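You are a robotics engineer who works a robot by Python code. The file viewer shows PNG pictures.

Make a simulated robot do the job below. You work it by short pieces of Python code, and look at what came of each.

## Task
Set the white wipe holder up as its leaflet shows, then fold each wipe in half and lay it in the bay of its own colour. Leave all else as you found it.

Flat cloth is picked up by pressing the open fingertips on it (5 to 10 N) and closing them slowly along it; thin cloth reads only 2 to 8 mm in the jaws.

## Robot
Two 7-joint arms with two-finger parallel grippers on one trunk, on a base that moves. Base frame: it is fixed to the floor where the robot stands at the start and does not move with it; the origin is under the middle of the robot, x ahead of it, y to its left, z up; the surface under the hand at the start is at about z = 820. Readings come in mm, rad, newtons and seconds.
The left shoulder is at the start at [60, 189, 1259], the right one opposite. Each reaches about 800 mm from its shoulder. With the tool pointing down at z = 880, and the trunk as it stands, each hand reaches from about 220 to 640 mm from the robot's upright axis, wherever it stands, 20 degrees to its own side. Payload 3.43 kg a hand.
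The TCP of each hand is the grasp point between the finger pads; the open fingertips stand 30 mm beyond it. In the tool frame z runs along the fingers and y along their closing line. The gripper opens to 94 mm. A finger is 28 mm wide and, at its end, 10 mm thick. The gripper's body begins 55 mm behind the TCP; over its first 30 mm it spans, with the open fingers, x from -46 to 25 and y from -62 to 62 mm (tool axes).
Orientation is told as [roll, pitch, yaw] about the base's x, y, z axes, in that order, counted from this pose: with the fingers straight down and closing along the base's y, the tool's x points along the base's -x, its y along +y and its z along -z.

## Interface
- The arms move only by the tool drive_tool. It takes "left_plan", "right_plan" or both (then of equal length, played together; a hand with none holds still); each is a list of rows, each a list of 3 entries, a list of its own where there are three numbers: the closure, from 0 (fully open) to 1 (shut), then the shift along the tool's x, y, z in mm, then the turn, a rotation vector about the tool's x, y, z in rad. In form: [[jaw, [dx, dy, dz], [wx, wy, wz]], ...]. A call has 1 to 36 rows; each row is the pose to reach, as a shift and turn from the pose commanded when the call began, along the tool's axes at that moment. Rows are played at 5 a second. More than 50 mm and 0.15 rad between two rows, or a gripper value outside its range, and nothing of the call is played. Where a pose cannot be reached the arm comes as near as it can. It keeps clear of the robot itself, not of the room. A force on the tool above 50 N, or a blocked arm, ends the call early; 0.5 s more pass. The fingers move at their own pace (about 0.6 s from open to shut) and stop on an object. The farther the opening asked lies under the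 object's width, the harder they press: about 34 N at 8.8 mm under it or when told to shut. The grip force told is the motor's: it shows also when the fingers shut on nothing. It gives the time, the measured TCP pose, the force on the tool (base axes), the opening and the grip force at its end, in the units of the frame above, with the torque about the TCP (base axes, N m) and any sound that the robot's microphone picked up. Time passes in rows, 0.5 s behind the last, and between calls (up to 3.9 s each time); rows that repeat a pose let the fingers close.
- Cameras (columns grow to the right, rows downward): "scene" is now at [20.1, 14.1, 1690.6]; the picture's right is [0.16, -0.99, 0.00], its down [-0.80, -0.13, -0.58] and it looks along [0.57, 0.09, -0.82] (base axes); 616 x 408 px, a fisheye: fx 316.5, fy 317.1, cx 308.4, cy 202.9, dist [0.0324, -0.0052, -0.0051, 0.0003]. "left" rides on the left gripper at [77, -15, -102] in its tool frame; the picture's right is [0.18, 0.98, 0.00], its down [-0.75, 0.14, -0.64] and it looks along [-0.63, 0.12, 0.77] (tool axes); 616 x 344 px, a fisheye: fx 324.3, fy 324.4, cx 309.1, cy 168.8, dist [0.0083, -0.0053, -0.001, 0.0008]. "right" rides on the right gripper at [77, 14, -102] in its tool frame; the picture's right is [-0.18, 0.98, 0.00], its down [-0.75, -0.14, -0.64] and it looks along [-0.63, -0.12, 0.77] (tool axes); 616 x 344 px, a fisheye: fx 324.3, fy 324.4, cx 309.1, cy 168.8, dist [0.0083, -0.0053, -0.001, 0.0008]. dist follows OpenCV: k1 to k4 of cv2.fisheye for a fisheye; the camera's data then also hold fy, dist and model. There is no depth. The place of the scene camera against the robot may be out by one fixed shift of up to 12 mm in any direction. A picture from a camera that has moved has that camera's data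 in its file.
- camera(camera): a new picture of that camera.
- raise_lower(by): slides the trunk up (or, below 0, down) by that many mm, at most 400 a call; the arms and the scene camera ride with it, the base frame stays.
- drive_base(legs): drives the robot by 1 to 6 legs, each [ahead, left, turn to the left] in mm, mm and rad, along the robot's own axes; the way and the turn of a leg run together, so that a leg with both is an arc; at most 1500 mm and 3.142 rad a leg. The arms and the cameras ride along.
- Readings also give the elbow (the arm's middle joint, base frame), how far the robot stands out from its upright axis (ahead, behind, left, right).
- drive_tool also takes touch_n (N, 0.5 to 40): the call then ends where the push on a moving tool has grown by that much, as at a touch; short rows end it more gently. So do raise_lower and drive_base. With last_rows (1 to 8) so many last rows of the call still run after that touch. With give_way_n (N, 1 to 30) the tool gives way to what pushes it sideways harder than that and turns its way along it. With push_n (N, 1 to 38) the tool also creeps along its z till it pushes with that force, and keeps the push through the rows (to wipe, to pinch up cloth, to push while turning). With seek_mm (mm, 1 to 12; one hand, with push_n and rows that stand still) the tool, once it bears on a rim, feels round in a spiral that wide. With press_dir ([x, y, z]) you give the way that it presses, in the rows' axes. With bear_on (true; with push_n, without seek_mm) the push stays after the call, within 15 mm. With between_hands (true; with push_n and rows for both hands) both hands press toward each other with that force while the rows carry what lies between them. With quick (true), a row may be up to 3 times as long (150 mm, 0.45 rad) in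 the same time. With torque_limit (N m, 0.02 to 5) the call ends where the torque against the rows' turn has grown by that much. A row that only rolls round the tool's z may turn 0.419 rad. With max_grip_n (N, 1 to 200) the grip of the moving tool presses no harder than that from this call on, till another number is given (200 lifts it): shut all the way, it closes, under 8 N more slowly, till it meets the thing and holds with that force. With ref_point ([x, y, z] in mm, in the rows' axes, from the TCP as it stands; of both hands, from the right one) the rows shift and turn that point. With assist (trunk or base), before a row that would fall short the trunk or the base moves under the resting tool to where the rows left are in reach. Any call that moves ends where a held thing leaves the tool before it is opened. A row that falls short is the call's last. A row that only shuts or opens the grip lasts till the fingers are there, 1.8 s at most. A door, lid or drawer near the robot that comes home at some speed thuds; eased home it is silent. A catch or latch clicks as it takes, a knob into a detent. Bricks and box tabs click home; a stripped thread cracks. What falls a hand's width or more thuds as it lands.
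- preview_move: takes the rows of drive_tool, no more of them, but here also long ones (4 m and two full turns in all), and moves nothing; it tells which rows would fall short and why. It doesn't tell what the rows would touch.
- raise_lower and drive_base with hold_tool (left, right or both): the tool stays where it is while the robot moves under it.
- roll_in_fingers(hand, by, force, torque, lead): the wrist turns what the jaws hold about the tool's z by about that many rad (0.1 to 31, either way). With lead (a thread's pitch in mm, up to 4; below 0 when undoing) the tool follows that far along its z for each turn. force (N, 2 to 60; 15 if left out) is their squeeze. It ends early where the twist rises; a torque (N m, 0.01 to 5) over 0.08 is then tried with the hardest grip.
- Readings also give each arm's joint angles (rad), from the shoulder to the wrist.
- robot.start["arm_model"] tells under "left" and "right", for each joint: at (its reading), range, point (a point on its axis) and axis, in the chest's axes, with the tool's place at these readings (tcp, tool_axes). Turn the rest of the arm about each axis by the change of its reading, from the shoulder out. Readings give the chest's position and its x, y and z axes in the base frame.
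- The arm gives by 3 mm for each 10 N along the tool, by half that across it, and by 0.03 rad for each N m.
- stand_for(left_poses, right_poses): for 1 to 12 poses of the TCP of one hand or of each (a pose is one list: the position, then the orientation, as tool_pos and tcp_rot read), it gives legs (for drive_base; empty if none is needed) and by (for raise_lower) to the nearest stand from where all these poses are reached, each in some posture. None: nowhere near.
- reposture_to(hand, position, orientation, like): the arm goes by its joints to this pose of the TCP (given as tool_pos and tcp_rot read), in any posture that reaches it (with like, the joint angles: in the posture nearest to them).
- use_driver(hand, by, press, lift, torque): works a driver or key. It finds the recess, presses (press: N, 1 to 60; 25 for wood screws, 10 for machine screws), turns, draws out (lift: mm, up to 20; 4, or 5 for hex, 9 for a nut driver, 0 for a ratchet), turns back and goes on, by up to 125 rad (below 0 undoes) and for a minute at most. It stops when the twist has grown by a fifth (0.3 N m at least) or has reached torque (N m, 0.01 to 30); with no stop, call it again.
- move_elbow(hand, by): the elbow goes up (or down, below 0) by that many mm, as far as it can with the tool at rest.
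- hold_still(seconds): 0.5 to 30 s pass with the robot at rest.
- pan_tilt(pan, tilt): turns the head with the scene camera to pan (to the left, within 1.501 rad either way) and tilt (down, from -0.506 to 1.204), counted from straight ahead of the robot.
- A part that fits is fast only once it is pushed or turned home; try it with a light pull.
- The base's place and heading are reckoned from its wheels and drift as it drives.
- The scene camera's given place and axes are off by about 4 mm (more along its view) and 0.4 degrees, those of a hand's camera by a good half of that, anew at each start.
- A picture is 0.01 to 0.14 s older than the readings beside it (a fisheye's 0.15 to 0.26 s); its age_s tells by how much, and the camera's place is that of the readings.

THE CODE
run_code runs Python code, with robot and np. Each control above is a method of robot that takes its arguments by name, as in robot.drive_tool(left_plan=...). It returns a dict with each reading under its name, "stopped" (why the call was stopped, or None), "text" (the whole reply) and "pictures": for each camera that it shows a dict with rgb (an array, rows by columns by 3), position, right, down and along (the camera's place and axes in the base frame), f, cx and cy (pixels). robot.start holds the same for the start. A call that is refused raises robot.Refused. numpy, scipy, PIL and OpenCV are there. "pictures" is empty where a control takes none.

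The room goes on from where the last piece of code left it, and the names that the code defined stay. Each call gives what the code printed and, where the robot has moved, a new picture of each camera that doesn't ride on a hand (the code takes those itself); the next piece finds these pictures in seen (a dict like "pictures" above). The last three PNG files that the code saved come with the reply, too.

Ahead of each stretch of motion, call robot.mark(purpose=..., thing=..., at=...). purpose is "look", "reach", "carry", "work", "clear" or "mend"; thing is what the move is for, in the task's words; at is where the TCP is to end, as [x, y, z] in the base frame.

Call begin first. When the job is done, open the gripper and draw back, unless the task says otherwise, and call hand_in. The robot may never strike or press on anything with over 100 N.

Request:
begin()

```text
The code runs in /workdir/runs/start0.
time: 0.0
left_tool_pos: [63.7, 548.7, 982.3]
left_tcp_rot: [0.004, 0.0, 0.002]
left_force: [0.0, 0.0, 0.0]
left_moment: [0.0, 0.0, 0.0]
left_opening: 94.0
left_grip_force: 0.0
left_joint angles: [1.562, 0.456, 0.73, 1.595, 0.003, 0.356, -1.562]
left_elbow: [62.2, 419.1, 1429.1]
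right_tool_pos: [408.3, -278.2, 1084.4]
right_tcp_rot: [0.0, -0.004, -0.004]
right_force: [0.0, 0.0, 0.0]
right_moment: [0.0, 0.0, 0.0]
right_opening: 94.0
right_grip_force: 0.0
right_joint angles: [0.255, 0.377, 0.34, 1.881, 0.003, 0.539, -0.255]
right_elbow: [243.1, -235.9, 1503.0]
trunk travel left (down, up): [-831.0, 159.0]
robot x, y, heading: [2.1, -1.2, -0.003]
stands out: [460.0, 230.0, 610.0, 340.0]
chest position: [0.7, 1.2, 1258.4]
chest axes: [[1.0, 0.0, -0.0006], [0.0, 1.0, -0.0009], [0.0006, 0.0009, 1.0]]
head pan, tilt: [0.157, 0.953]
at 0 s; pictures: scene
```

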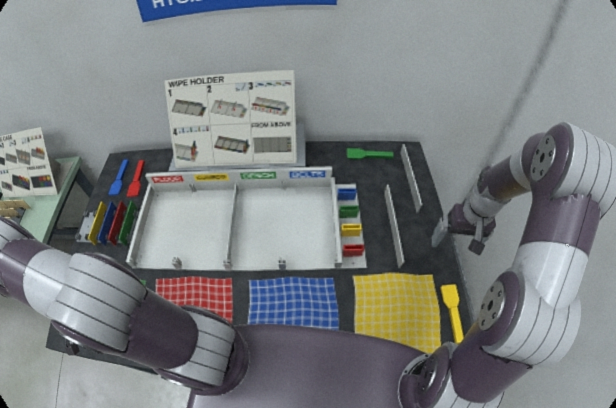

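```python
from PIL import Image
import cv2, json
print(robot.start.keys())
print({k:v for k,v in robot.start['pictures']['scene'].items() if k!='rgb'})
print(robot.start['arm_model'])
def save(im,name,scale=1,box=None):
    a=im['rgb'] if isinstance(im,dict) else im
    if box: a=a[box[1]:box[3],box[0]:box[2]]
    a=cv2.resize(np.ascontiguousarray(a),None,fx=scale,fy=scale,interpolation=cv2.INTER_CUBIC)
    Image.fromarray(a).save(name)
s=robot.camera(camera='scene')
print(s.keys())
s0=s['pictures']['scene']
save(s0,'s.png',3)
l=robot.camera(camera='left')['pictures']['left']
r=robot.camera(camera='right')['pictures']['right']
save(l,'l.png',2);save(r,'r.png',2)
```

```text
dict_keys(['stopped', 'text', 'time', 'left_tool_pos', 'left_tcp_rot', 'left_force', 'left_moment', 'left_opening', 'left_grip_force', 'left_joint angles', 'left_elbow', 'right_tool_pos', 'right_tcp_rot', 'right_force', 'right_moment', 'right_opening', 'right_grip_force', 'right_joint angles', 'right_elbow', 'trunk travel left (down, up)', 'robot x, y, heading', 'stands out', 'chest position', 'chest axes', 'head pan, tilt', 'pictures', 'arm_model'])
{'position': array([  20.1,   14.1, 1690.6]), 'right': array([ 1.571e-01, -9.876e-01,  8.000e-04]), 'down': array([-0.8049, -0.1285, -0.5794]), 'along': array([ 0.5723,  0.0904, -0.8151]), 'f': 316.5, 'cx': 308.4, 'cy': 202.9, 'fy': 317.1, 'dist': array([ 0.0324, -0.0052, -0.0051,  0.0003]), 'model': 'fisheye', 'age_s': 0.242}
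{'left': {'at': [1.56259, 0.45536, 0.7299, 1.59558, 0.00297, 0.35552, -1.56277], 'range': [[-2.25147, 2.25147], [-0.31416, 2.70526], [-0.45379, 1.65806], [0.03491, 2.56563], [-2.86234, 2.86234], [-2.00713, 0.95993], [-3.00197, 3.00197]], 'point': [[59.3, 187.8, -99.4], [59.3, 187.7, 0.6], [59.8, 257.4, 143.2], [61.1, 417.5, 170.9], [61.6, 480.6, 102.2], [62.3, 545.6, -69.8], [62.4, 546.1, -139.8]], 'axis': [[-0.0006, -0.0009, 1.0], [-1.0, 0.0082, -0.0006], [-1.0, 0.0082, -0.0006], [-1.0, 0.0082, -0.0006], [-0.0034, -0.3536, 0.9354], [-1.0, 0.0054, -0.0016], [-0.0017, -0.0059, 1.0]], 'slides': [False, False, False, False, False, False, False], 'tcp': [62.6, 546.8, -274.8], 'tool_axes': [[-1.0, -0.0026, -0.0017], [-0.0026, 1.0, 0.0059], [0.0017, 0.0059, -1.0]]}, 'right': {'at': [0.25517, 0.37647, 0.33964, 1.88181, 0.00314, 0.53913, -0.25499], 'range': [[-2.25147, 2.25147], [-0.31416, 2.70526], [-0.45379, 1.65806], [0.03491, 2.56563], [-2.86234, 2.86234], [-2.00713, 0.95993], [-3.00197, 3.00197]], 'point': [[59.3, -189.8, -99.7], [59.3, -189.9, 0.3], [115.7, -204.8, 147.9], [241.8, -237.8, 244.9], [313.9, -256.5, 188.8], [406.0, -280.4, 31.4], [406.4, -280.3, -38.6]], 'axis': [[0.0006, 0.0009, -1.0], [0.2524, 0.9676, 0.001], [0.2524, 0.9676, 0.001], [0.2524, 0.9676, 0.001], [0.5009, -0.1297, -0.8557], [0.255, 0.9669, 0.0026], [0.0053, 0.0013, -1.0]], 'slides': [False, False, False, False, False, False, False], 'tcp': [407.1, -280.1, -173.6], 'tool_axes': [[-1.0, 0.0029, -0.0053], [0.0029, 1.0, 0.0014], [0.0053, 0.0013, -1.0]]}}
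dict_keys(['stopped', 'text', 'taken', 'pictures'])
at 0 s; pictures: s.png, l.png, r.png
```

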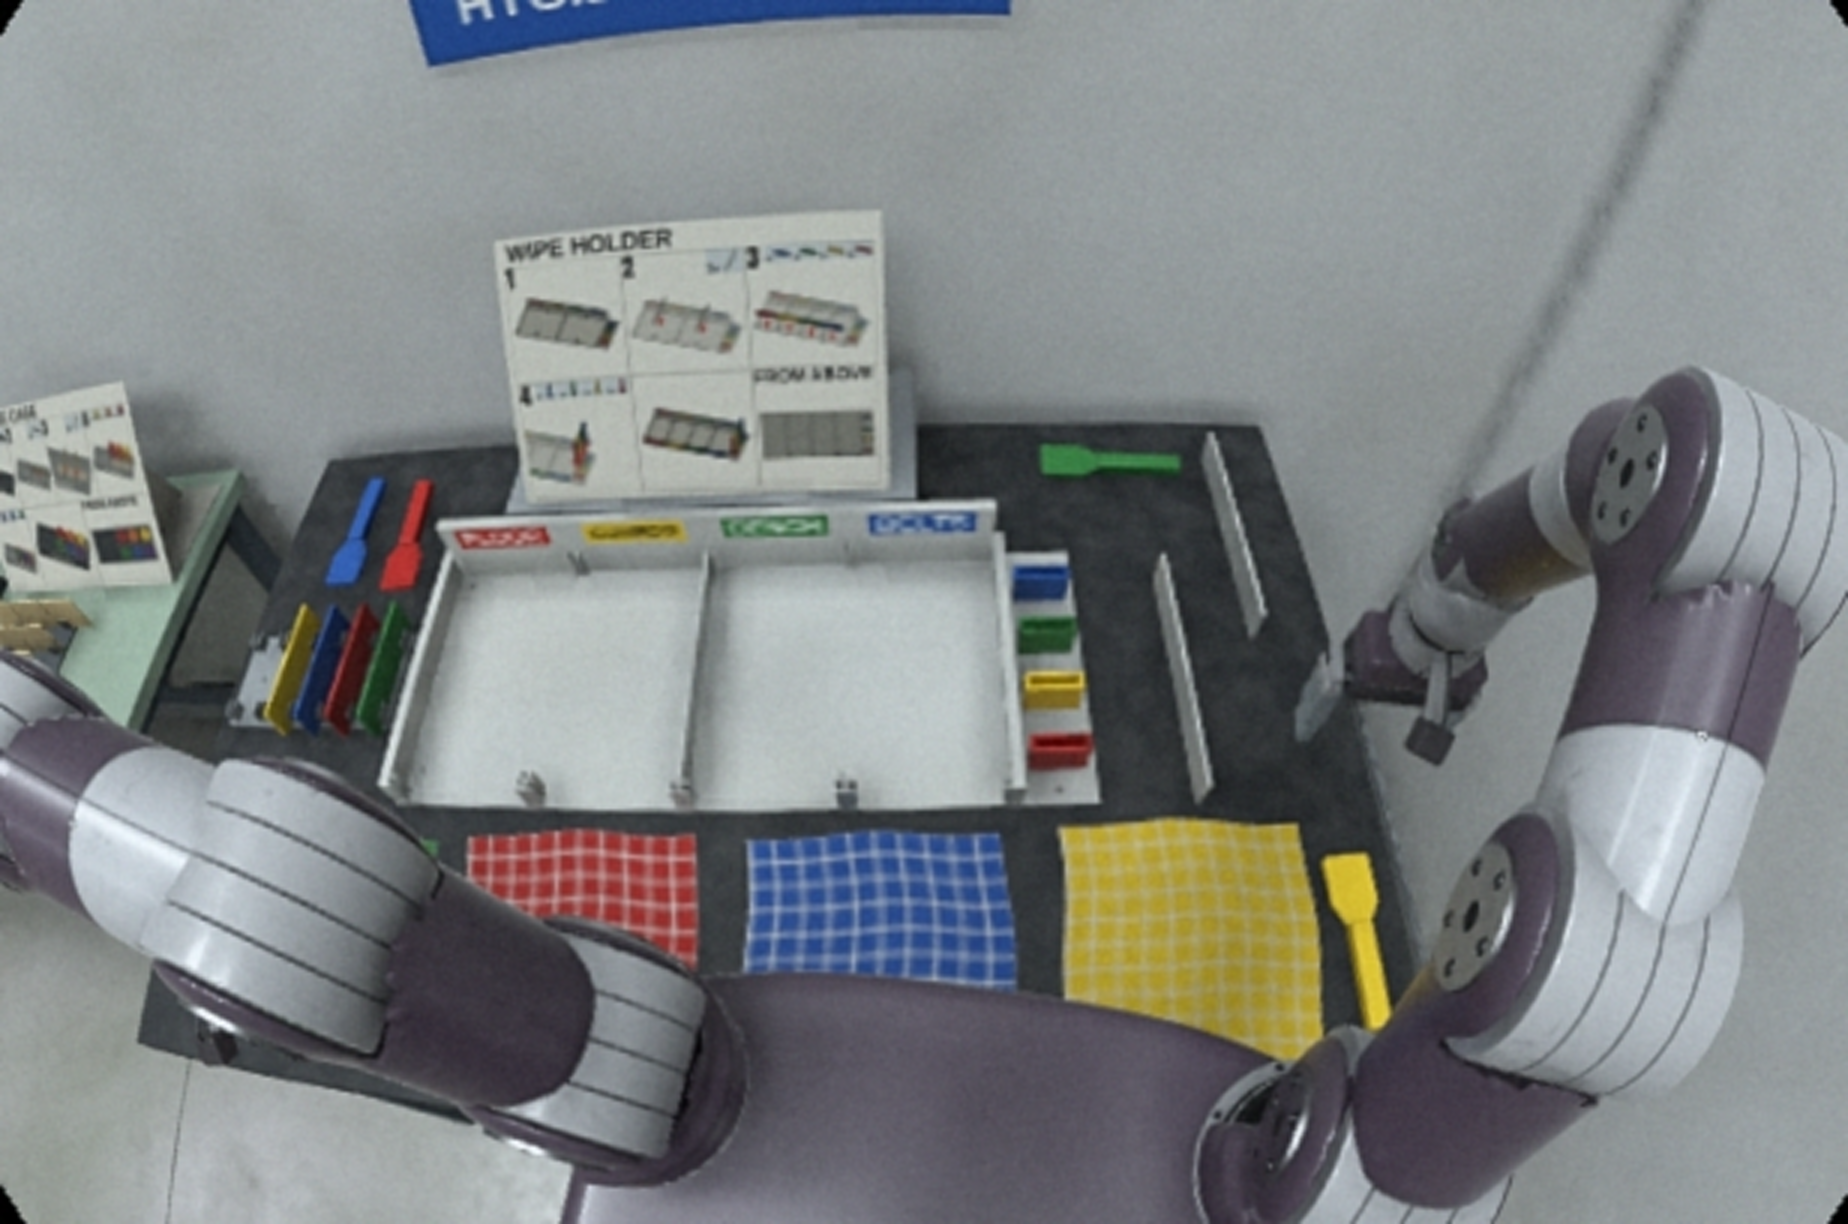

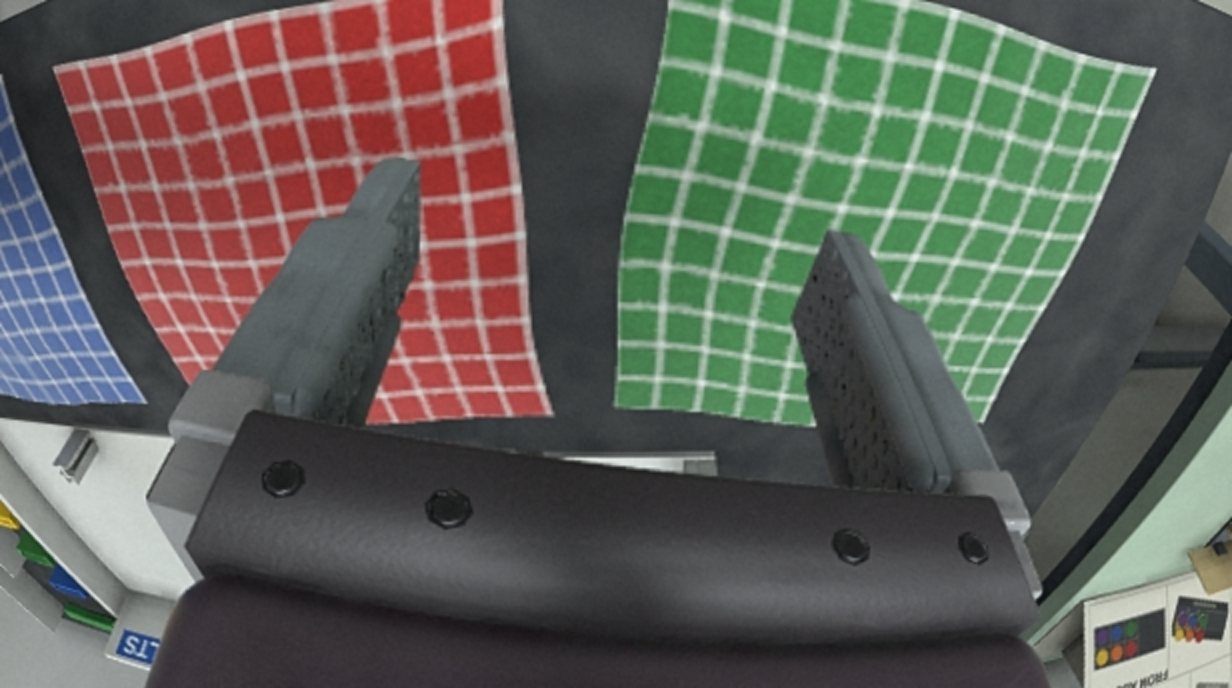

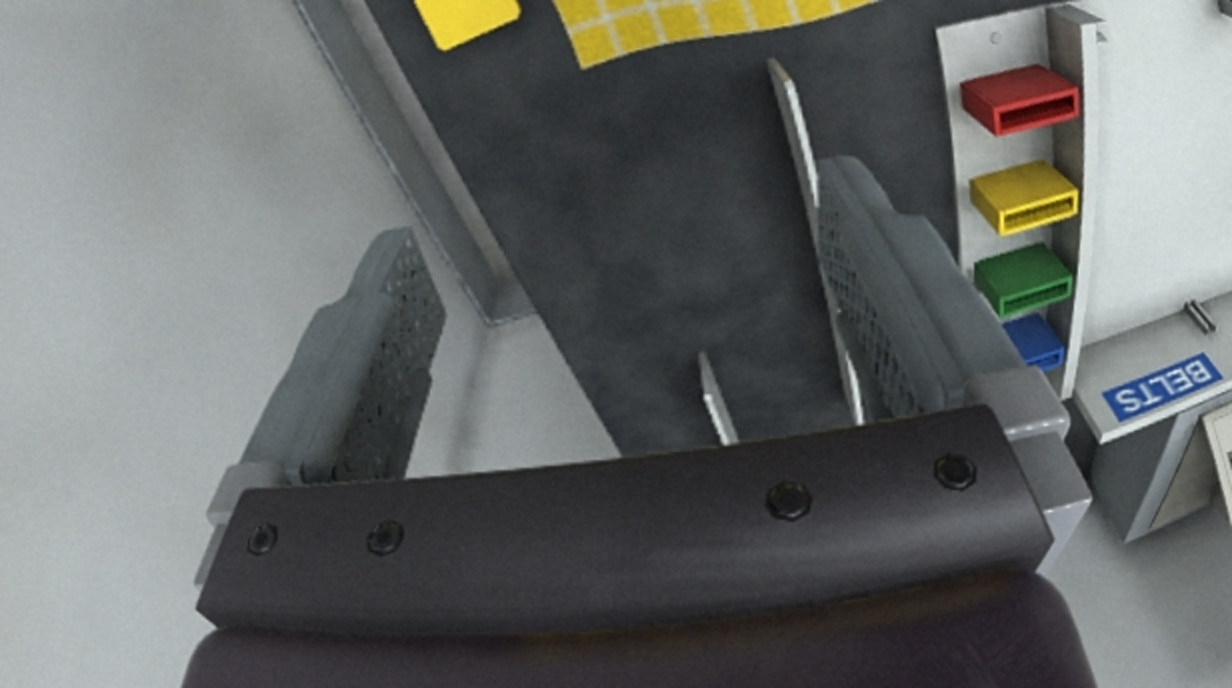

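```python
from scipy.spatial.transform import Rotation as Rot
def cam(name,n=1):
    ps=[robot.camera(camera=name)['pictures'][name] for i in range(n)]
    p=dict(ps[-1]); p['rgb']=np.clip(np.mean([q['rgb'].astype(float) for q in ps],0)+.5,0,255).astype(np.uint8)
    return p
def proj(c,P):
    P=np.asarray(P,float); d=P-c['position']
    x=d@c['right'];y=d@c['down'];z=d@c['along']
    r=np.hypot(x,y)+1e-9; th=np.arctan2(r,z); k=c['dist']
    td=th*(1+k[0]*th**2+k[1]*th**4+k[2]*th**6+k[3]*th**8)
    return np.stack([c['cx']+c['f']*td*x/r,c['cy']+c['fy']*td*y/r],-1)
def ray(c,u,v):
    x=(u-c['cx'])/c['f'];y=(v-c['cy'])/c['fy'];td=np.hypot(x,y)+1e-12;k=c['dist'];th=td
    for i in range(20):
        th=td/(1+k[0]*th**2+k[1]*th**4+k[2]*th**6+k[3]*th**8)
    d=np.sin(th)*(x/td*c['right']+y/td*c['down'])+np.cos(th)*c['along']
    return d/np.linalg.norm(d)
def hit(c,u,v,z=820):
    d=ray(c,u,v);return c['position']+d*(z-c['position'][2])/d[2]
def tri(obs):
    A=np.zeros((3,3));b=np.zeros(3)
    for c,u,v in obs:
        d=ray(c,u,v);M=np.eye(3)-np.outer(d,d);A+=M;b+=M@c['position']
    P=np.linalg.solve(A,b)
    return P,[np.round(proj(c,P)-[u,v],1) for c,u,v in obs]
def ortho(c,xr,yr,z,s=1.5,grid=50,name=None):
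    xs=np.arange(xr[1],xr[0],-1/s);ys=np.arange(yr[1],yr[0],-1/s)
    X,Y=np.meshgrid(xs,ys,indexing='ij')
    uv=proj(c,np.stack([X,Y,np.full_like(X,z)],-1)).astype(np.float32)
    im=cv2.remap(c['rgb'],uv[...,0],uv[...,1],cv2.INTER_CUBIC)
    if grid:
        ov=im.copy()
        for x in range(int(np.ceil(xr[0]/grid))*grid,int(xr[1]),grid):
            r=int(round((xr[1]-x)*s));cv2.line(ov,(0,r),(im.shape[1],r),(0,255,255),1);cv2.putText(im,str(x),(2,r-2),0,.45,(255,0,255),1);cv2.putText(ov,str(x),(2,r-2),0,.45,(255,0,255),1)
        for y in range(int(np.ceil(yr[0]/grid))*grid,int(yr[1]),grid):
            q=int(round((yr[1]-y)*s));cv2.line(ov,(q,0),(q,im.shape[0]),(0,255,255),1);cv2.putText(im,str(y),(q+2,12),0,.45,(255,0,255),1);cv2.putText(ov,str(y),(q+2,12),0,.45,(255,0,255),1)
        im=cv2.addWeighted(im,.72,ov,.28,0)
    if name: Image.fromarray(im).save(name)
    return im
S0=cam('scene',12);L0=cam('left',4);R0=cam('right',4)
ortho(S0,(50,850),(-450,850),820,1.4,name='o.png')
save(S0,'leaf.png',9,(155,62,305,172))
```

```text
at 0 s; pictures: o.png, leaf.png
```

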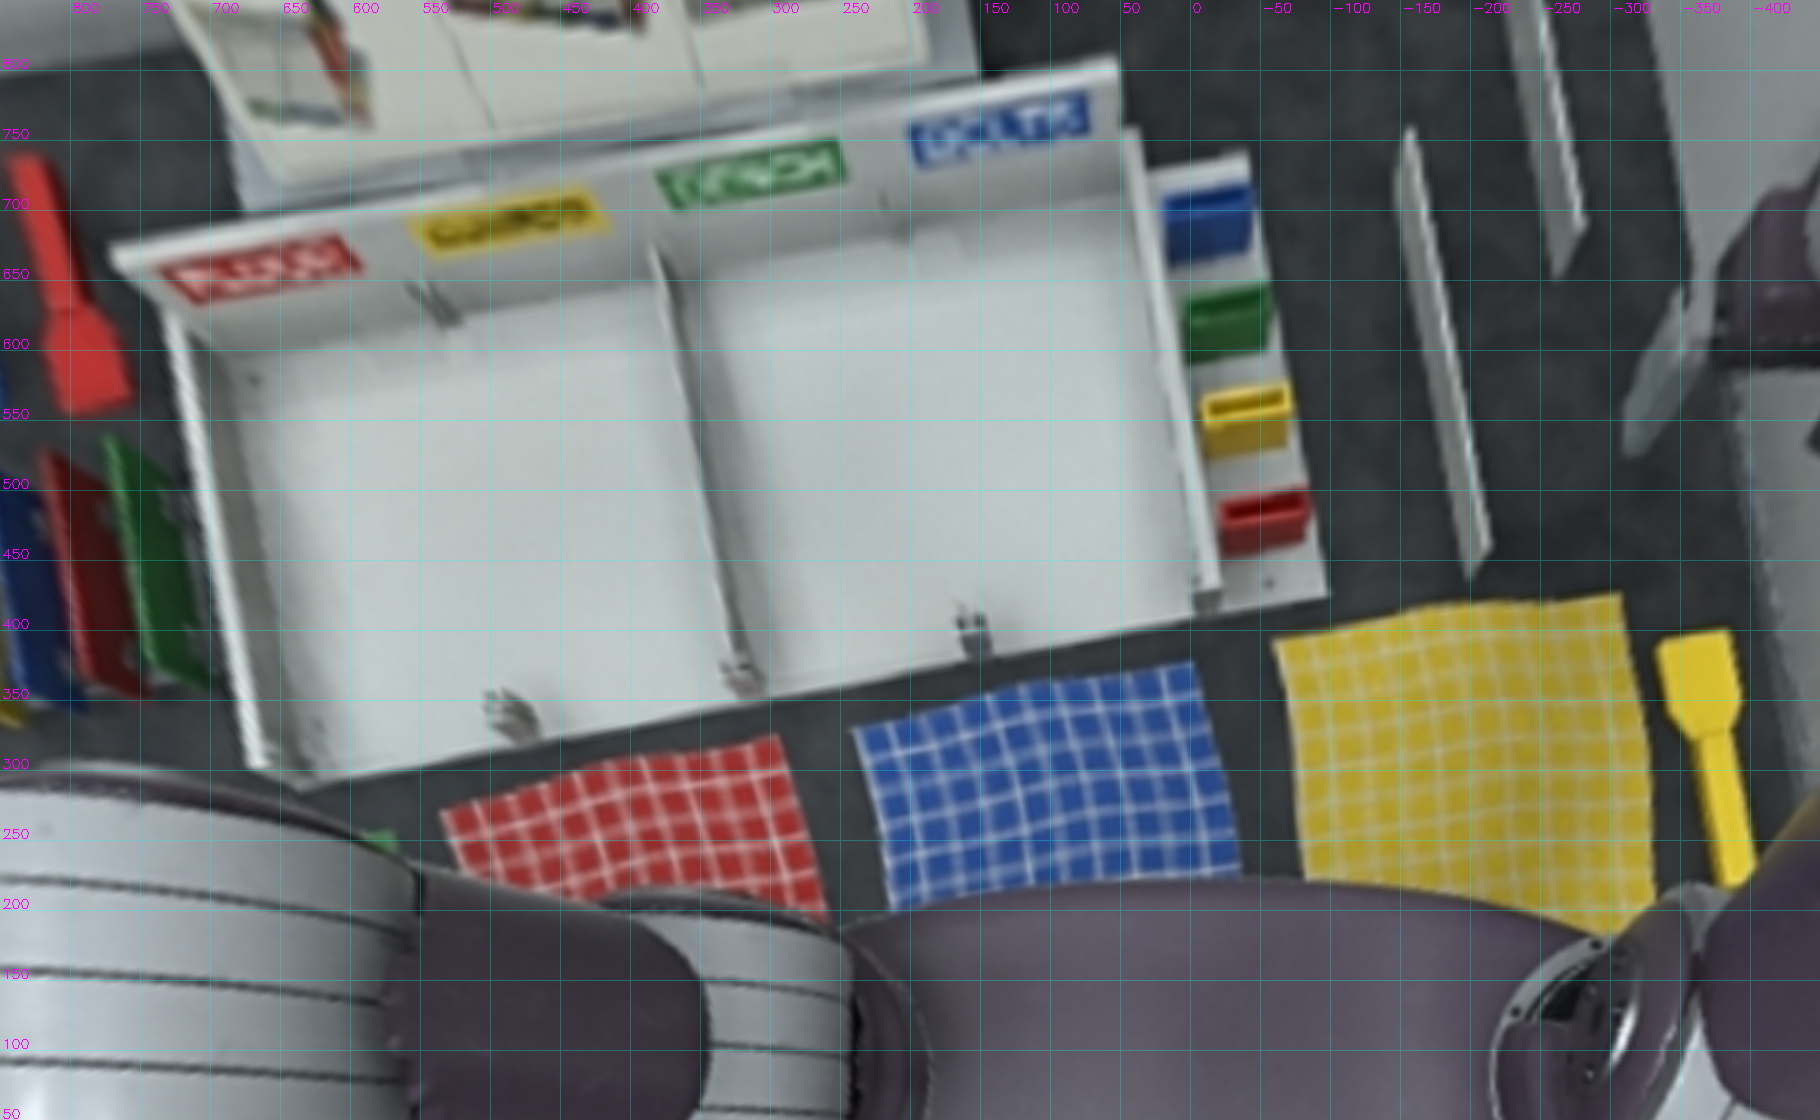

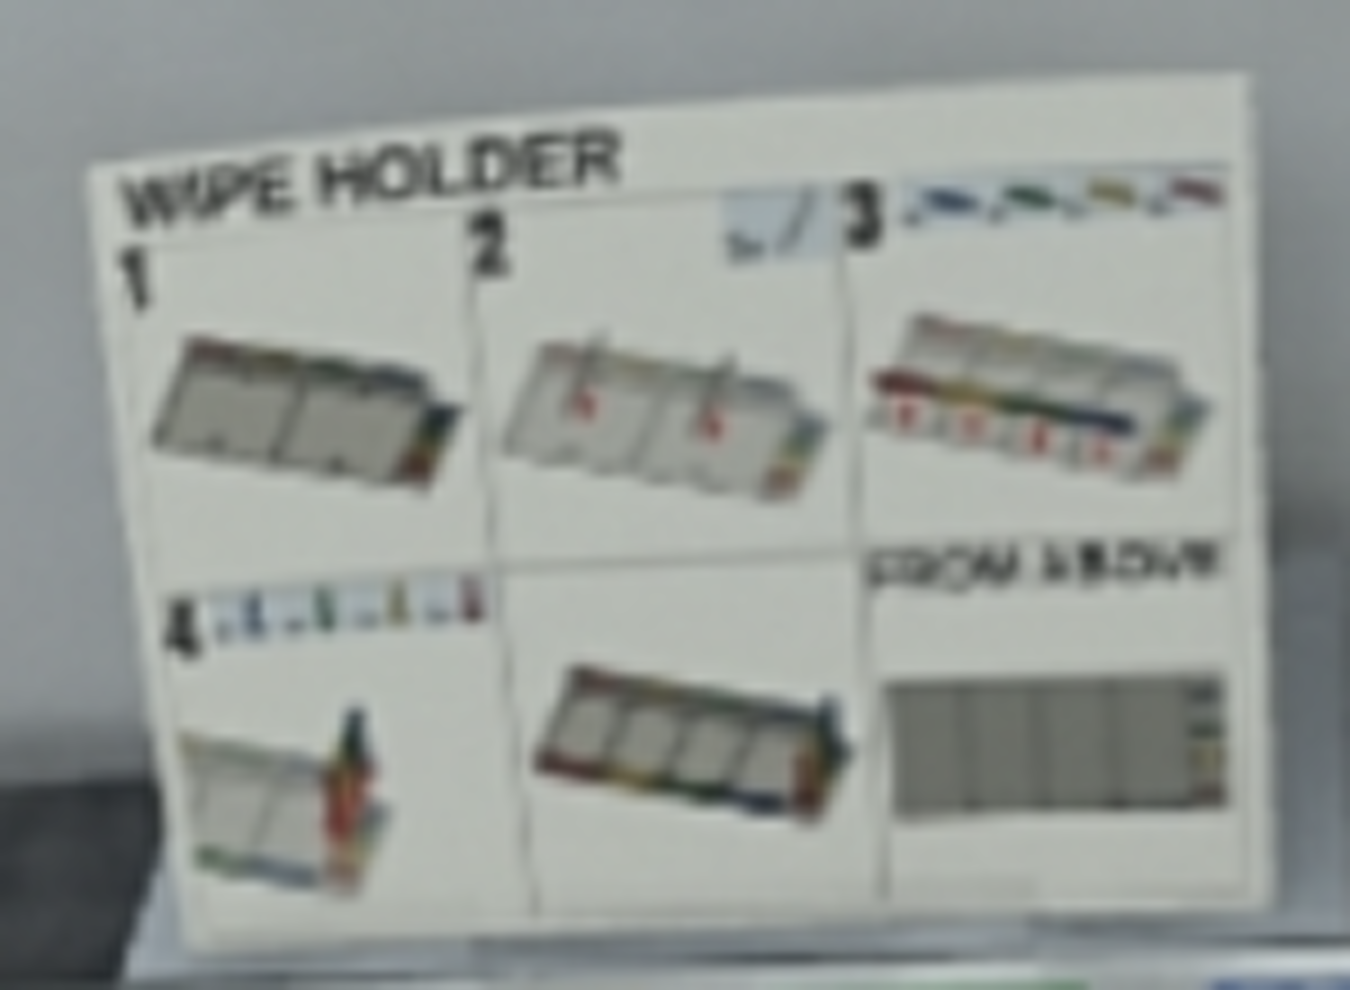

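```python
def sp(u,v,k): return ((u+.5)/k-.5,(v+.5)/k-.5)
print(tri([(S0,*sp(1298,823,3)),(R0,*sp(582,69,2))]))
print(tri([(S0,*sp(1099,802,3)),(R0,*sp(936,28,2))]))
print(tri([(S0,*sp(468,838,3)),(L0,*sp(553,415,2))]))
print(tri([(S0,*sp(748,841,3)),(L0,*sp(147,404,2))]))
print(tri([(S0,*sp(1203,801,3)),(R0,*sp(770,58,2))]))
ortho(L0,(-100,450),(100,950),820,1.6,name='ol.png')
ortho(R0,(350,950),(-450,150),820,1.6,name='or.png')
save(S0,'s.png',8,(60,140,200,270))
```

```text
(array([ 428.66141177, -305.20138076,  822.61453962]), [array([-0.6, -0.9]), array([-2.2, -2. ])])
(array([426.51918898, -95.75638918, 827.32423399]), [array([-0.2, -1.4]), array([-1.4, -3.4])])
(array([274.56760926, 545.2879354 , 811.47580369]), [array([-0.9, -1.2]), array([-2.3, -3.1])])
(array([334.07046001, 243.68417108, 812.26525201]), [array([-0.4, -0.9]), array([-0.8, -1.7])])
(array([ 434.92077884, -199.99558117,  837.40787995]), [array([-0.3, -1. ]), array([-1.3, -2.4])])
at 0 s; pictures: ol.png, or.png, s.png
```

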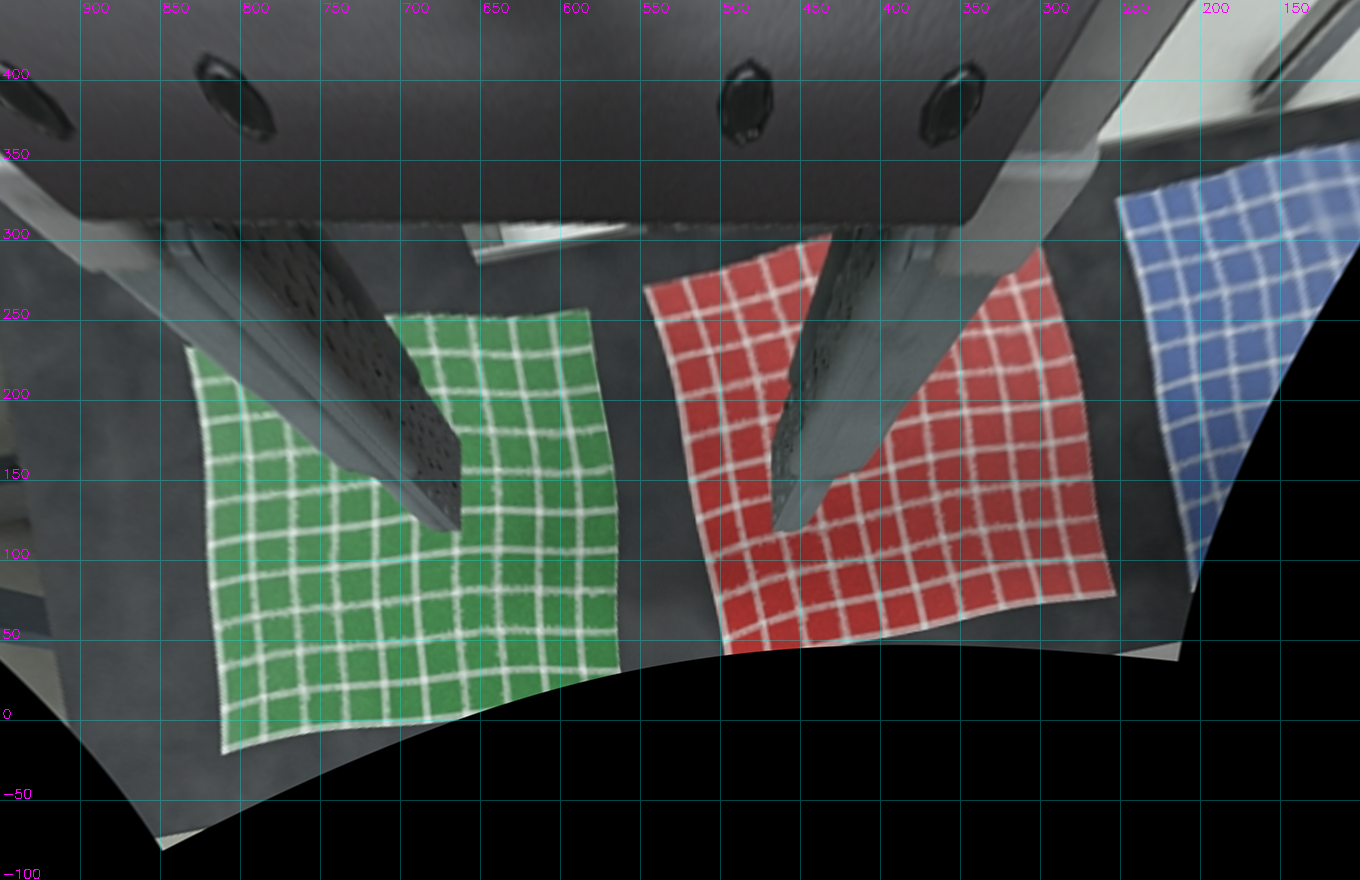

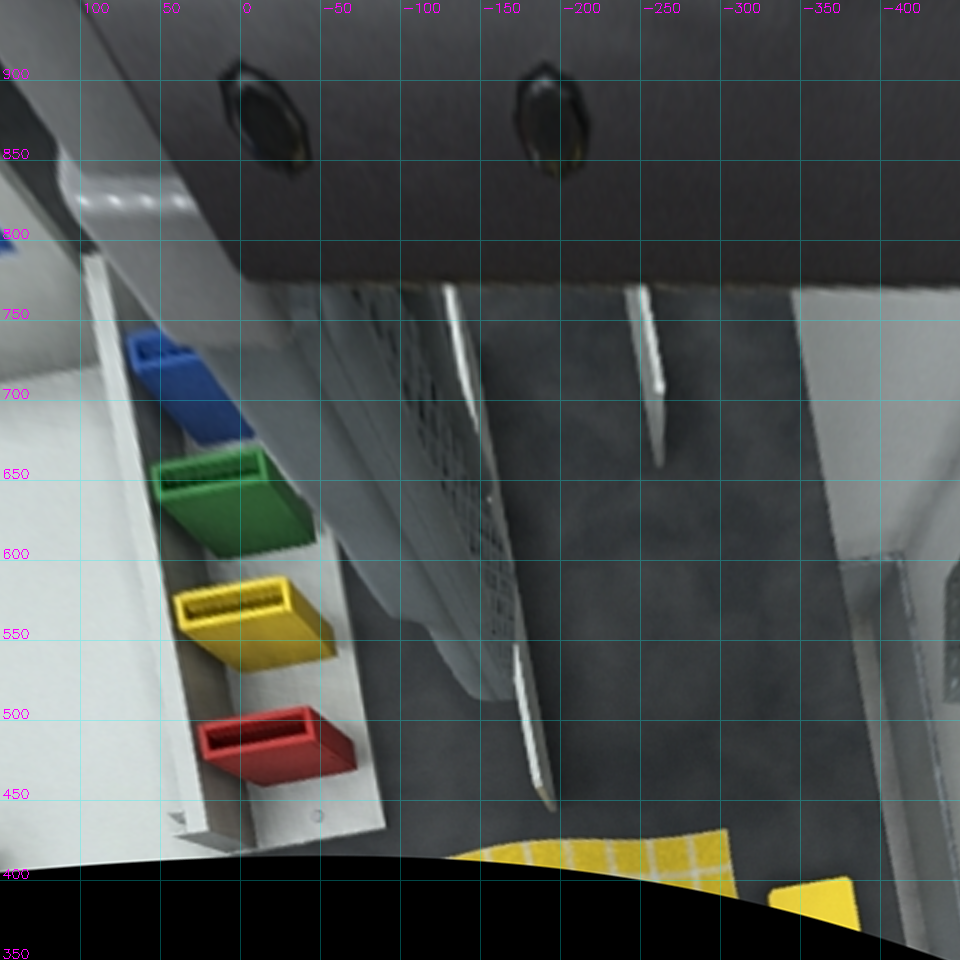

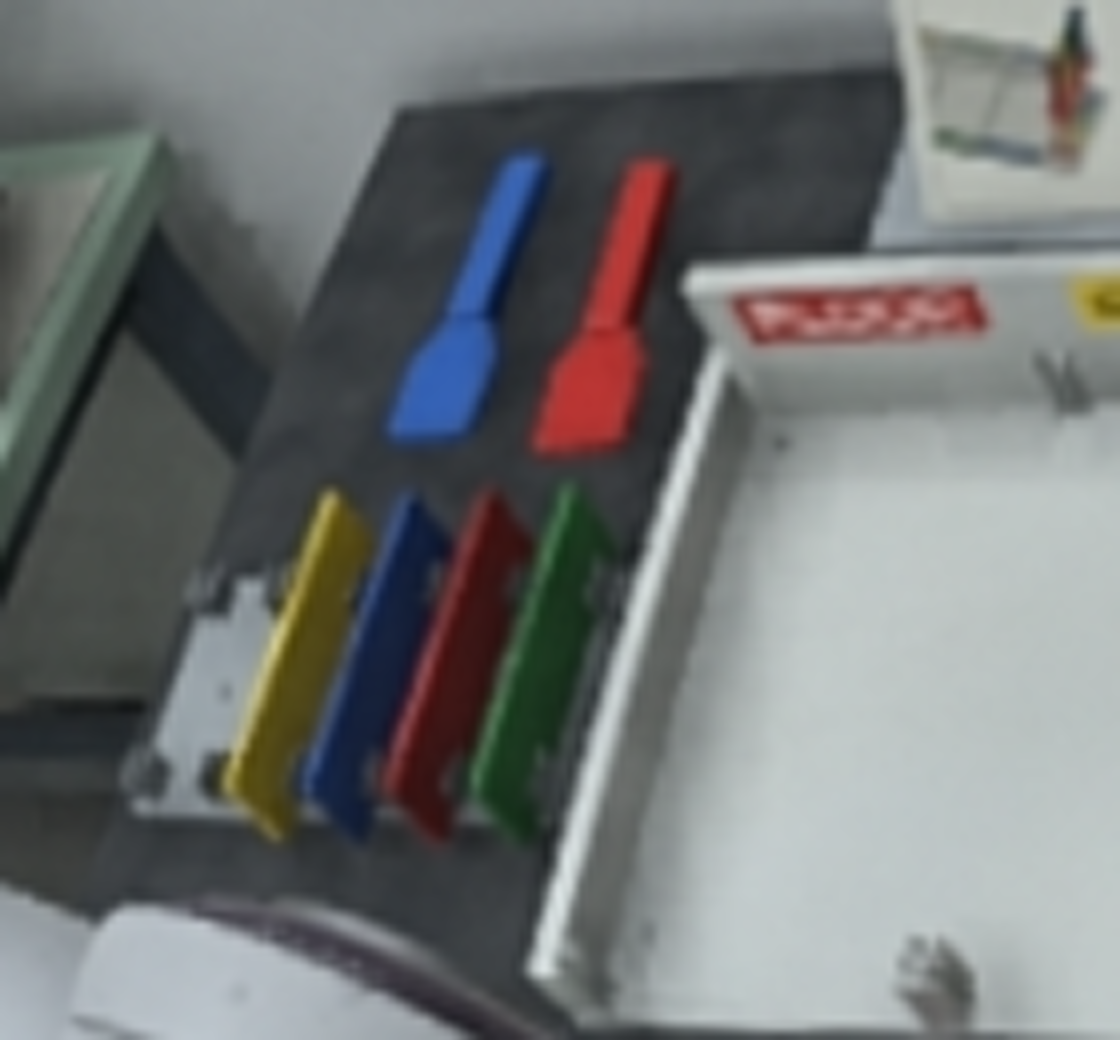

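```python
from scipy.optimize import least_squares
A=np.radians(10.6)
def Rz(a): return Rot.from_euler('z',a).as_matrix()
def Ry(a): return Rot.from_euler('y',a).as_matrix()
def Rx(a): return Rot.from_euler('x',a).as_matrix()
RREF=np.diag([-1.,1,-1])
def T2B(p): return Rz(A)@np.asarray(p,float)
def B2T(p): return Rz(-A)@np.asarray(p,float)
def rpy2R(r): return Rot.from_euler('xyz',r).as_matrix()@RREF
def R2rpy(R): return Rot.from_matrix(R@RREF.T).as_euler('xyz')
def ori(yaw=0,tilt=0,roll=0):
    # table frame, degrees; tilt>0: fingers point ahead (along yawed +U)
    return Rz(A+np.radians(yaw))@Ry(-np.radians(tilt))@Rx(np.radians(roll))@RREF
def pose6(p,R): return [float(x) for x in list(T2B(p))+list(R2rpy(R))]
def orthoT(c,ur,vr,z,s=1.5,grid=50,name=None):
    c2=dict(c)
    for k in('position','right','down','along'): c2[k]=B2T(c[k])
    return ortho(c2,ur,vr,z,s,grid,name)
for nm,h,p,R in [('div1','right',(545,-273,860),ori()),('div2','right',(745,-378,860),ori()),('div2t','right',(745,-378,860),ori(0,35)),('red','left',(820,665,840),ori()),('redt','left',(820,665,840),ori(0,-30)),('redt2','left',(820,665,840),ori(0,30)),('green','right',(830,-260,840),ori(90)),('slotL','right',(555,414,860),ori())]:
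    try:
        r=robot.stand_for(**{h+'_poses':[pose6(p,R)]})
        print(nm,r['text'])
    except Exception as e: print(nm,e)
orthoT(S0,(50,1050),(-550,950),820,1.2,name='o.png')
```

```text
div1 legs: [[75.0, 0.0, 0.0]]
by: -100.0
div2 legs: [[150.0, -150.0, 0.0], [0.0, 0.0, 0.524]]
by: -200.0
div2t legs: [[150.0, -75.0, 0.0]]
by: -200.0
red legs: None
by: None
redt legs: None
by: None
redt2 legs: [[0.0, 525.0, 0.0], [0.0, 0.0, -0.262]]
by: -200.0
green legs: None
by: None
slotL legs: [[75.0, 375.0, 0.0], [0.0, 0.0, 0.262]]
by: 0.0
at 0 s; pictures: scene, o.png
```

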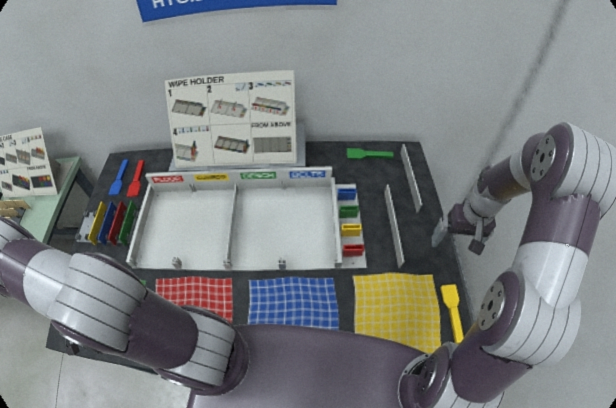

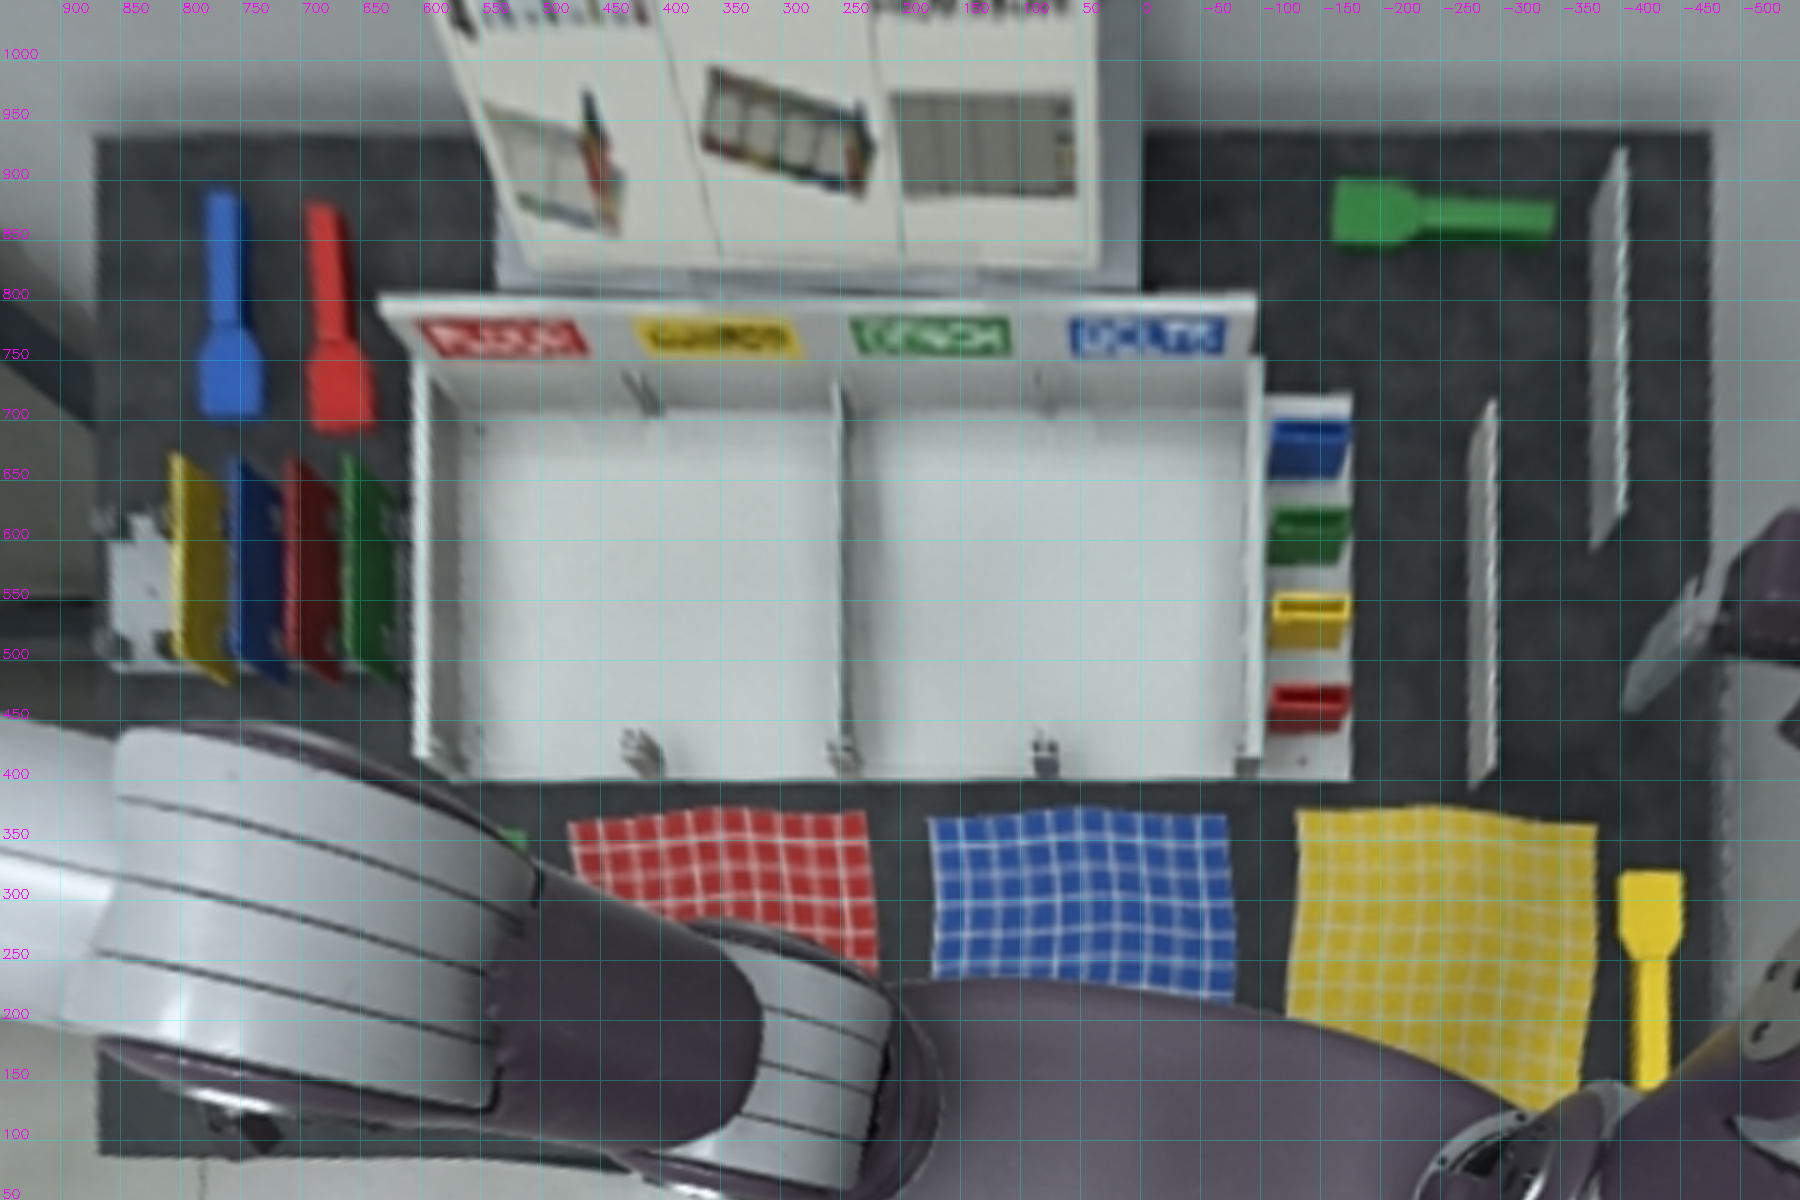

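```python
AM=robot.start['arm_model']
def fk(h,q,links=False):
    m=AM[h];R=np.eye(3);t=np.zeros(3);pts=[]
    for i in range(7):
        p=np.array(m['point'][i]);a=np.array(m['axis'][i]);a=a/np.linalg.norm(a)
        pts.append(R@p+t)
        Ri=Rot.from_rotvec(a*(q[i]-m['at'][i])).as_matrix()
        t=t+R@(p-Ri@p);R=R@Ri
    P=R@np.array(m['tcp'])+t; Rt=R@np.array(m['tool_axes']).T
    return (P,Rt,np.array(pts)) if links else (P,Rt)
def ik(h,p,R,stand,q0=None,tries=1):
    # p table frame; R base frame; stand=(U,V,heading deg rel. table,chest z)
    Rc=Rz(A+np.radians(stand[2]));c=T2B([stand[0],stand[1],stand[3]])
    pc=Rc.T@(T2B(p)-c);Rr=Rc.T@R
    rg=np.array(AM[h]['range']);lo=rg[:,0]+.03;hi=rg[:,1]-.03
    best=None
    for k in range(tries):
        s=np.clip(q0 if (q0 is not None and k==0) else (np.array(AM[h]['at'])*[0,1,1,1,1,1,0] if k==0 else np.random.uniform(lo,hi)),lo+1e-3,hi-1e-3)
        def f(q):
            P,Rt=fk(h,q);return np.r_[P-pc,200*Rot.from_matrix(Rt@Rr.T).as_rotvec(),.02*(q-s)]
        r=least_squares(f,s,bounds=(lo,hi),max_nfev=60)
        e=np.linalg.norm(r.fun[:6])
        if best is None or e<best[0]: best=(e,r.x)
        if e<.5:break
    return round(best[0],1),np.round(best[1],2)
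def sf(h,*prs):
    r=robot.stand_for(**{h+'_poses':[pose6(p,R) for p,R in prs]});return r['legs'],r['by']
for U in (650,700,750,780,810,840,870):
    print(U,sf('right',((U,-200,845),ori())),sf('left',((U,680,845),ori())))
for yaw in (90,-90):
  for t in (0,30,-30):
    for roll in (0,20):
      print(yaw,t,roll,sf('right',((870,-290,848),ori(yaw,t,roll*(-1 if yaw>0 else 1)))),sf('left',((870,-290,848),ori(yaw,t,roll*(-1 if yaw>0 else 1)))))
```

```text
650 ([[150.0, 0.0, 0.0], [0.0, 0.0, 0.262]], 0.0) ([[75.0, 300.0, 0.0]], -200.0)
700 ([[150.0, 0.0, 0.0], [0.0, 0.0, 0.262]], -200.0) ([[0.0, 525.0, 0.0], [0.0, 0.0, -0.262]], -200.0)
750 ([[150.0, 0.0, 0.0], [0.0, 0.0, 0.262]], -200.0) ([[0.0, 525.0, 0.0], [0.0, 0.0, -0.262]], -200.0)
780 (None, None) ([[0.0, 525.0, 0.0], [0.0, 0.0, -0.262]], -100.0)
810 (None, None) (None, None)
840 (None, None) (None, None)
870 (None, None) (None, None)
90 0 0 (None, None) (None, None)
90 0 20 ([[150.0, -150.0, 0.0], [0.0, 0.0, 0.524]], -200.0) (None, None)
90 30 0 (None, None) (None, None)
90 30 20 (None, None) (None, None)
90 -30 0 (None, None) (None, None)
90 -30 20 (None, None) (None, None)
-90 0 0 (None, None) (None, None)
-90 0 20 ([[150.0, -150.0, 0.0], [0.0, 0.0, 0.524]], -200.0) (None, None)
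-90 30 0 (None, None) (None, None)
-90 30 20 (None, None) (None, None)
-90 -30 0 (None, None) (None, None)
-90 -30 20 (None, None) (None, None)
at 0 s; pictures: scene
```

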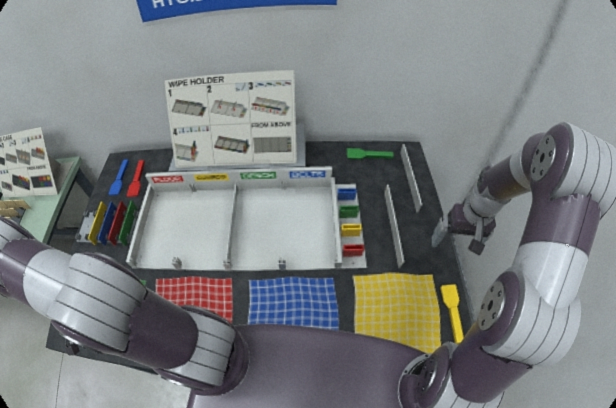

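```python
from scipy.spatial.transform import Slerp
from scipy.ndimage import uniform_filter1d
st=dict(robot.start); JAW={'left':0.,'right':0.}
def upd(r,show=True,hands=('left','right')):
    for k,v in r.items():
        if k not in('pictures',): st[k]=v
    if show:
        print('t',r.get('time'),'stopped:',r.get('stopped'))
        extra=[l for l in r['text'].split('\n') if not any(l.startswith(k) for k in('time','left_','right_','trunk travel','robot x','stands out','chest','head pan'))]
        if extra: print('  |',' | '.join(extra)[:700])
        for h in hands:
            p,R=cur(h);print(' ',h,np.round(p,1),'ytr',np.round(ytr(R),1),'F',np.round(B2T(st[h+'_force']),1),'M',np.round(B2T(st[h+'_moment']),2),'open',st[h+'_opening'],'grip',st[h+'_grip_force'],'q',np.round(st[h+'_joint angles'],2))
    return r
def cur(h): return B2T(st[h+'_tool_pos']),rpy2R(st[h+'_tcp_rot'])
def ytr(R):
    e=Rot.from_matrix(Rz(-A)@R@RREF.T).as_euler('ZYX',degrees=True);return np.array([e[0],-e[1],e[2]])
def stand():
    x,y,hd=st['robot x, y, heading'];p=B2T([x,y,0]);return (p[0],p[1],np.degrees(hd-A),st['chest position'][2])
def jw(mm): return float(np.clip(1-mm/94.,0,1))
def dense(h,wps,step,rstep,blend):
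    p0,R0=cur(h);P=[p0];Rs=[R0];J=[JAW[h]]
    for w in wps:
        P.append(np.array(w[0],float) if w[0] is not None else P[-1]);Rs.append(w[1] if len(w)>1 and w[1] is not None else Rs[-1]);J.append(jw(w[2]) if len(w)>2 and w[2] is not None else J[-1])
    T=[0]
    for i in range(1,len(P)):
        sp_=wps[i-1][3] if len(wps[i-1])>3 else step
        T.append(T[-1]+max(np.linalg.norm(P[i]-P[i-1])/sp_,Rot.from_matrix(Rs[i]@Rs[i-1].T).magnitude()/rstep,.05))
    T=np.array(T);P=np.array(P);Q=Rot.from_matrix(Rs);sl=Slerp(T,Q)
    def at(t):
        ts=np.clip(t*(T[-1]+blend)-blend/2+np.linspace(-blend/2,blend/2,9),0,T[-1])
        return np.array([np.interp(ts,T,P[:,k]).mean() for k in range(3)]),sl(ts).mean().as_matrix(),float(np.interp(ts,T,J).mean())
    return at,T[-1]+blend,(p0,R0)
def plan(left=None,right=None,step=40,rstep=.125,blend=1.5,hold=0):
    D={h:dense(h,w,step,rstep,blend) for h,w in(('left',left),('right',right)) if w}
    n=int(np.ceil(max(d[1] for d in D.values())-1e-6));out={}
    for h,d in D.items():
        out[h]=[d[0]((i+1)/n) for i in range(n)];out[h]+= [out[h][-1]]*hold
    return out
def torows(seq,base):
    p0,R0=base
    return [[round(float(np.clip(j,0,1)),4),[float(x) for x in R0.T@T2B(p-p0)],[float(x) for x in Rot.from_matrix(R0.T@R).as_rotvec()]] for p,R,j in seq]
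def play(out,show=True,**kw):
    n=len(next(iter(out.values())));base={h:cur(h) for h in out};k=int(np.ceil(n/36));sz=int(np.ceil(n/k))
    for i in range(0,n,sz):
        args={h+'_plan':torows(s[i:i+sz],base[h]) for h,s in out.items()}
        r=robot.drive_tool(**args,**kw)
        for h,s in out.items(): base[h]=s[min(i+sz,n)-1][:2];JAW[h]=s[min(i+sz,n)-1][2]
        upd(r,show and(i+sz>=n or r['stopped'] is not None),tuple(out))
        if r['stopped']: break
    return r
def move(left=None,right=None,step=40,rstep=.125,blend=1.5,hold=0,show=True,**kw):
    return play(plan(left,right,step,rstep,blend,hold),show,**kw)
def prev(left=None,right=None,step=45,rstep=.14):
    out=plan(left,right,step,rstep)
    for h in out:
        s=out[h]
        if len(s)>36: out[h]=[s[int(round(i))] for i in np.linspace(0,len(s)-1,36)]
    print(robot.preview_move(**{h+'_plan':torows(s,cur(h)) for h,s in out.items()})['text'])
def mark(pu,th,p): robot.mark(purpose=pu,thing=th,at=[float(x) for x in T2B(p)])
def goto(U,V,hd,**kw):
    s=stand();d=Rz(-np.radians(s[2]))@np.array([U-s[0],V-s[1],0]);w=np.radians(hd-s[2])
    if abs(w)>1e-3:
        M=np.array([[np.sin(w),-(1-np.cos(w))],[1-np.cos(w),np.sin(w)]])/w;d[:2]=np.linalg.solve(M,d[:2])
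    r=upd(robot.drive_base(legs=[[float(d[0]),float(d[1]),float(w)]],**kw));print('stand',np.round(stand(),1));return r
def camT(name,n=2):
    c=cam(name,n)
    for k in('position','right','down','along'): c[k]=B2T(c[k])
    return c
def toT(c):
    c=dict(c)
    for k in('position','right','down','along'): c[k]=B2T(c[k])
    return c
S0T,L0T,R0T=toT(S0),toT(L0),toT(R0)
print(stand(),cur('left')[0],cur('right')[0])
for cz in (1258,1190):
  for t in (0,15,25):
    print(cz,t,ik('left',(545,-273,868),ori(0,t),(130,-20,0,cz)),ik('right',(745,-378,868),ori(0,t),(130,-20,0,cz)))
```

```text
(np.float64(1.8434226124787998), np.float64(-1.5658202552661775), np.float64(-10.771887338539248), 1258.4) [163.54708782 527.61892504 982.3       ] [ 350.15723732 -348.55995059 1084.4       ]
1258 0 (np.float64(6.5), array([-0.89,  1.75, -0.21,  0.65,  0.  ,  0.93,  0.89])) (np.float64(14.8), array([ 0.29,  1.77, -0.22,  0.6 , -0.  ,  0.93, -0.29]))
1258 15 (np.float64(0.0), array([-0.97,  1.56, -0.04,  0.83,  2.79, -0.67, -1.91])) (np.float64(0.0), array([ 0.32,  1.51,  0.02,  0.84,  0.16,  0.52, -0.46]))
1258 25 (np.float64(0.0), array([-1.02,  1.46,  0.12,  0.86,  2.43, -0.58, -1.53])) (np.float64(0.0), array([ 0.34,  1.52, -0.13,  1.17, -2.43, -0.22,  2.13]))
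1190 0 (np.float64(3.9), array([-0.89,  1.53, -0.21,  0.88,  0.  ,  0.93,  0.89])) (np.float64(11.3), array([ 0.29,  1.56, -0.22,  0.82, -0.  ,  0.93, -0.29]))
1190 15 (np.float64(0.0), array([-0.97,  1.34, -0.  ,  1.01,  2.8 , -0.68, -1.91])) (np.float64(0.0), array([ 0.32,  1.29,  0.06,  1.  ,  0.16,  0.54, -0.45]))
1190 25 (np.float64(0.0), array([-1.02,  1.26,  0.11,  1.06,  2.44, -0.59, -1.55])) (np.float64(0.0), array([ 0.34,  1.2 ,  0.13,  1.18,  0.58,  0.26, -0.88]))
at 0 s; pictures: none, as the robot has not moved
```

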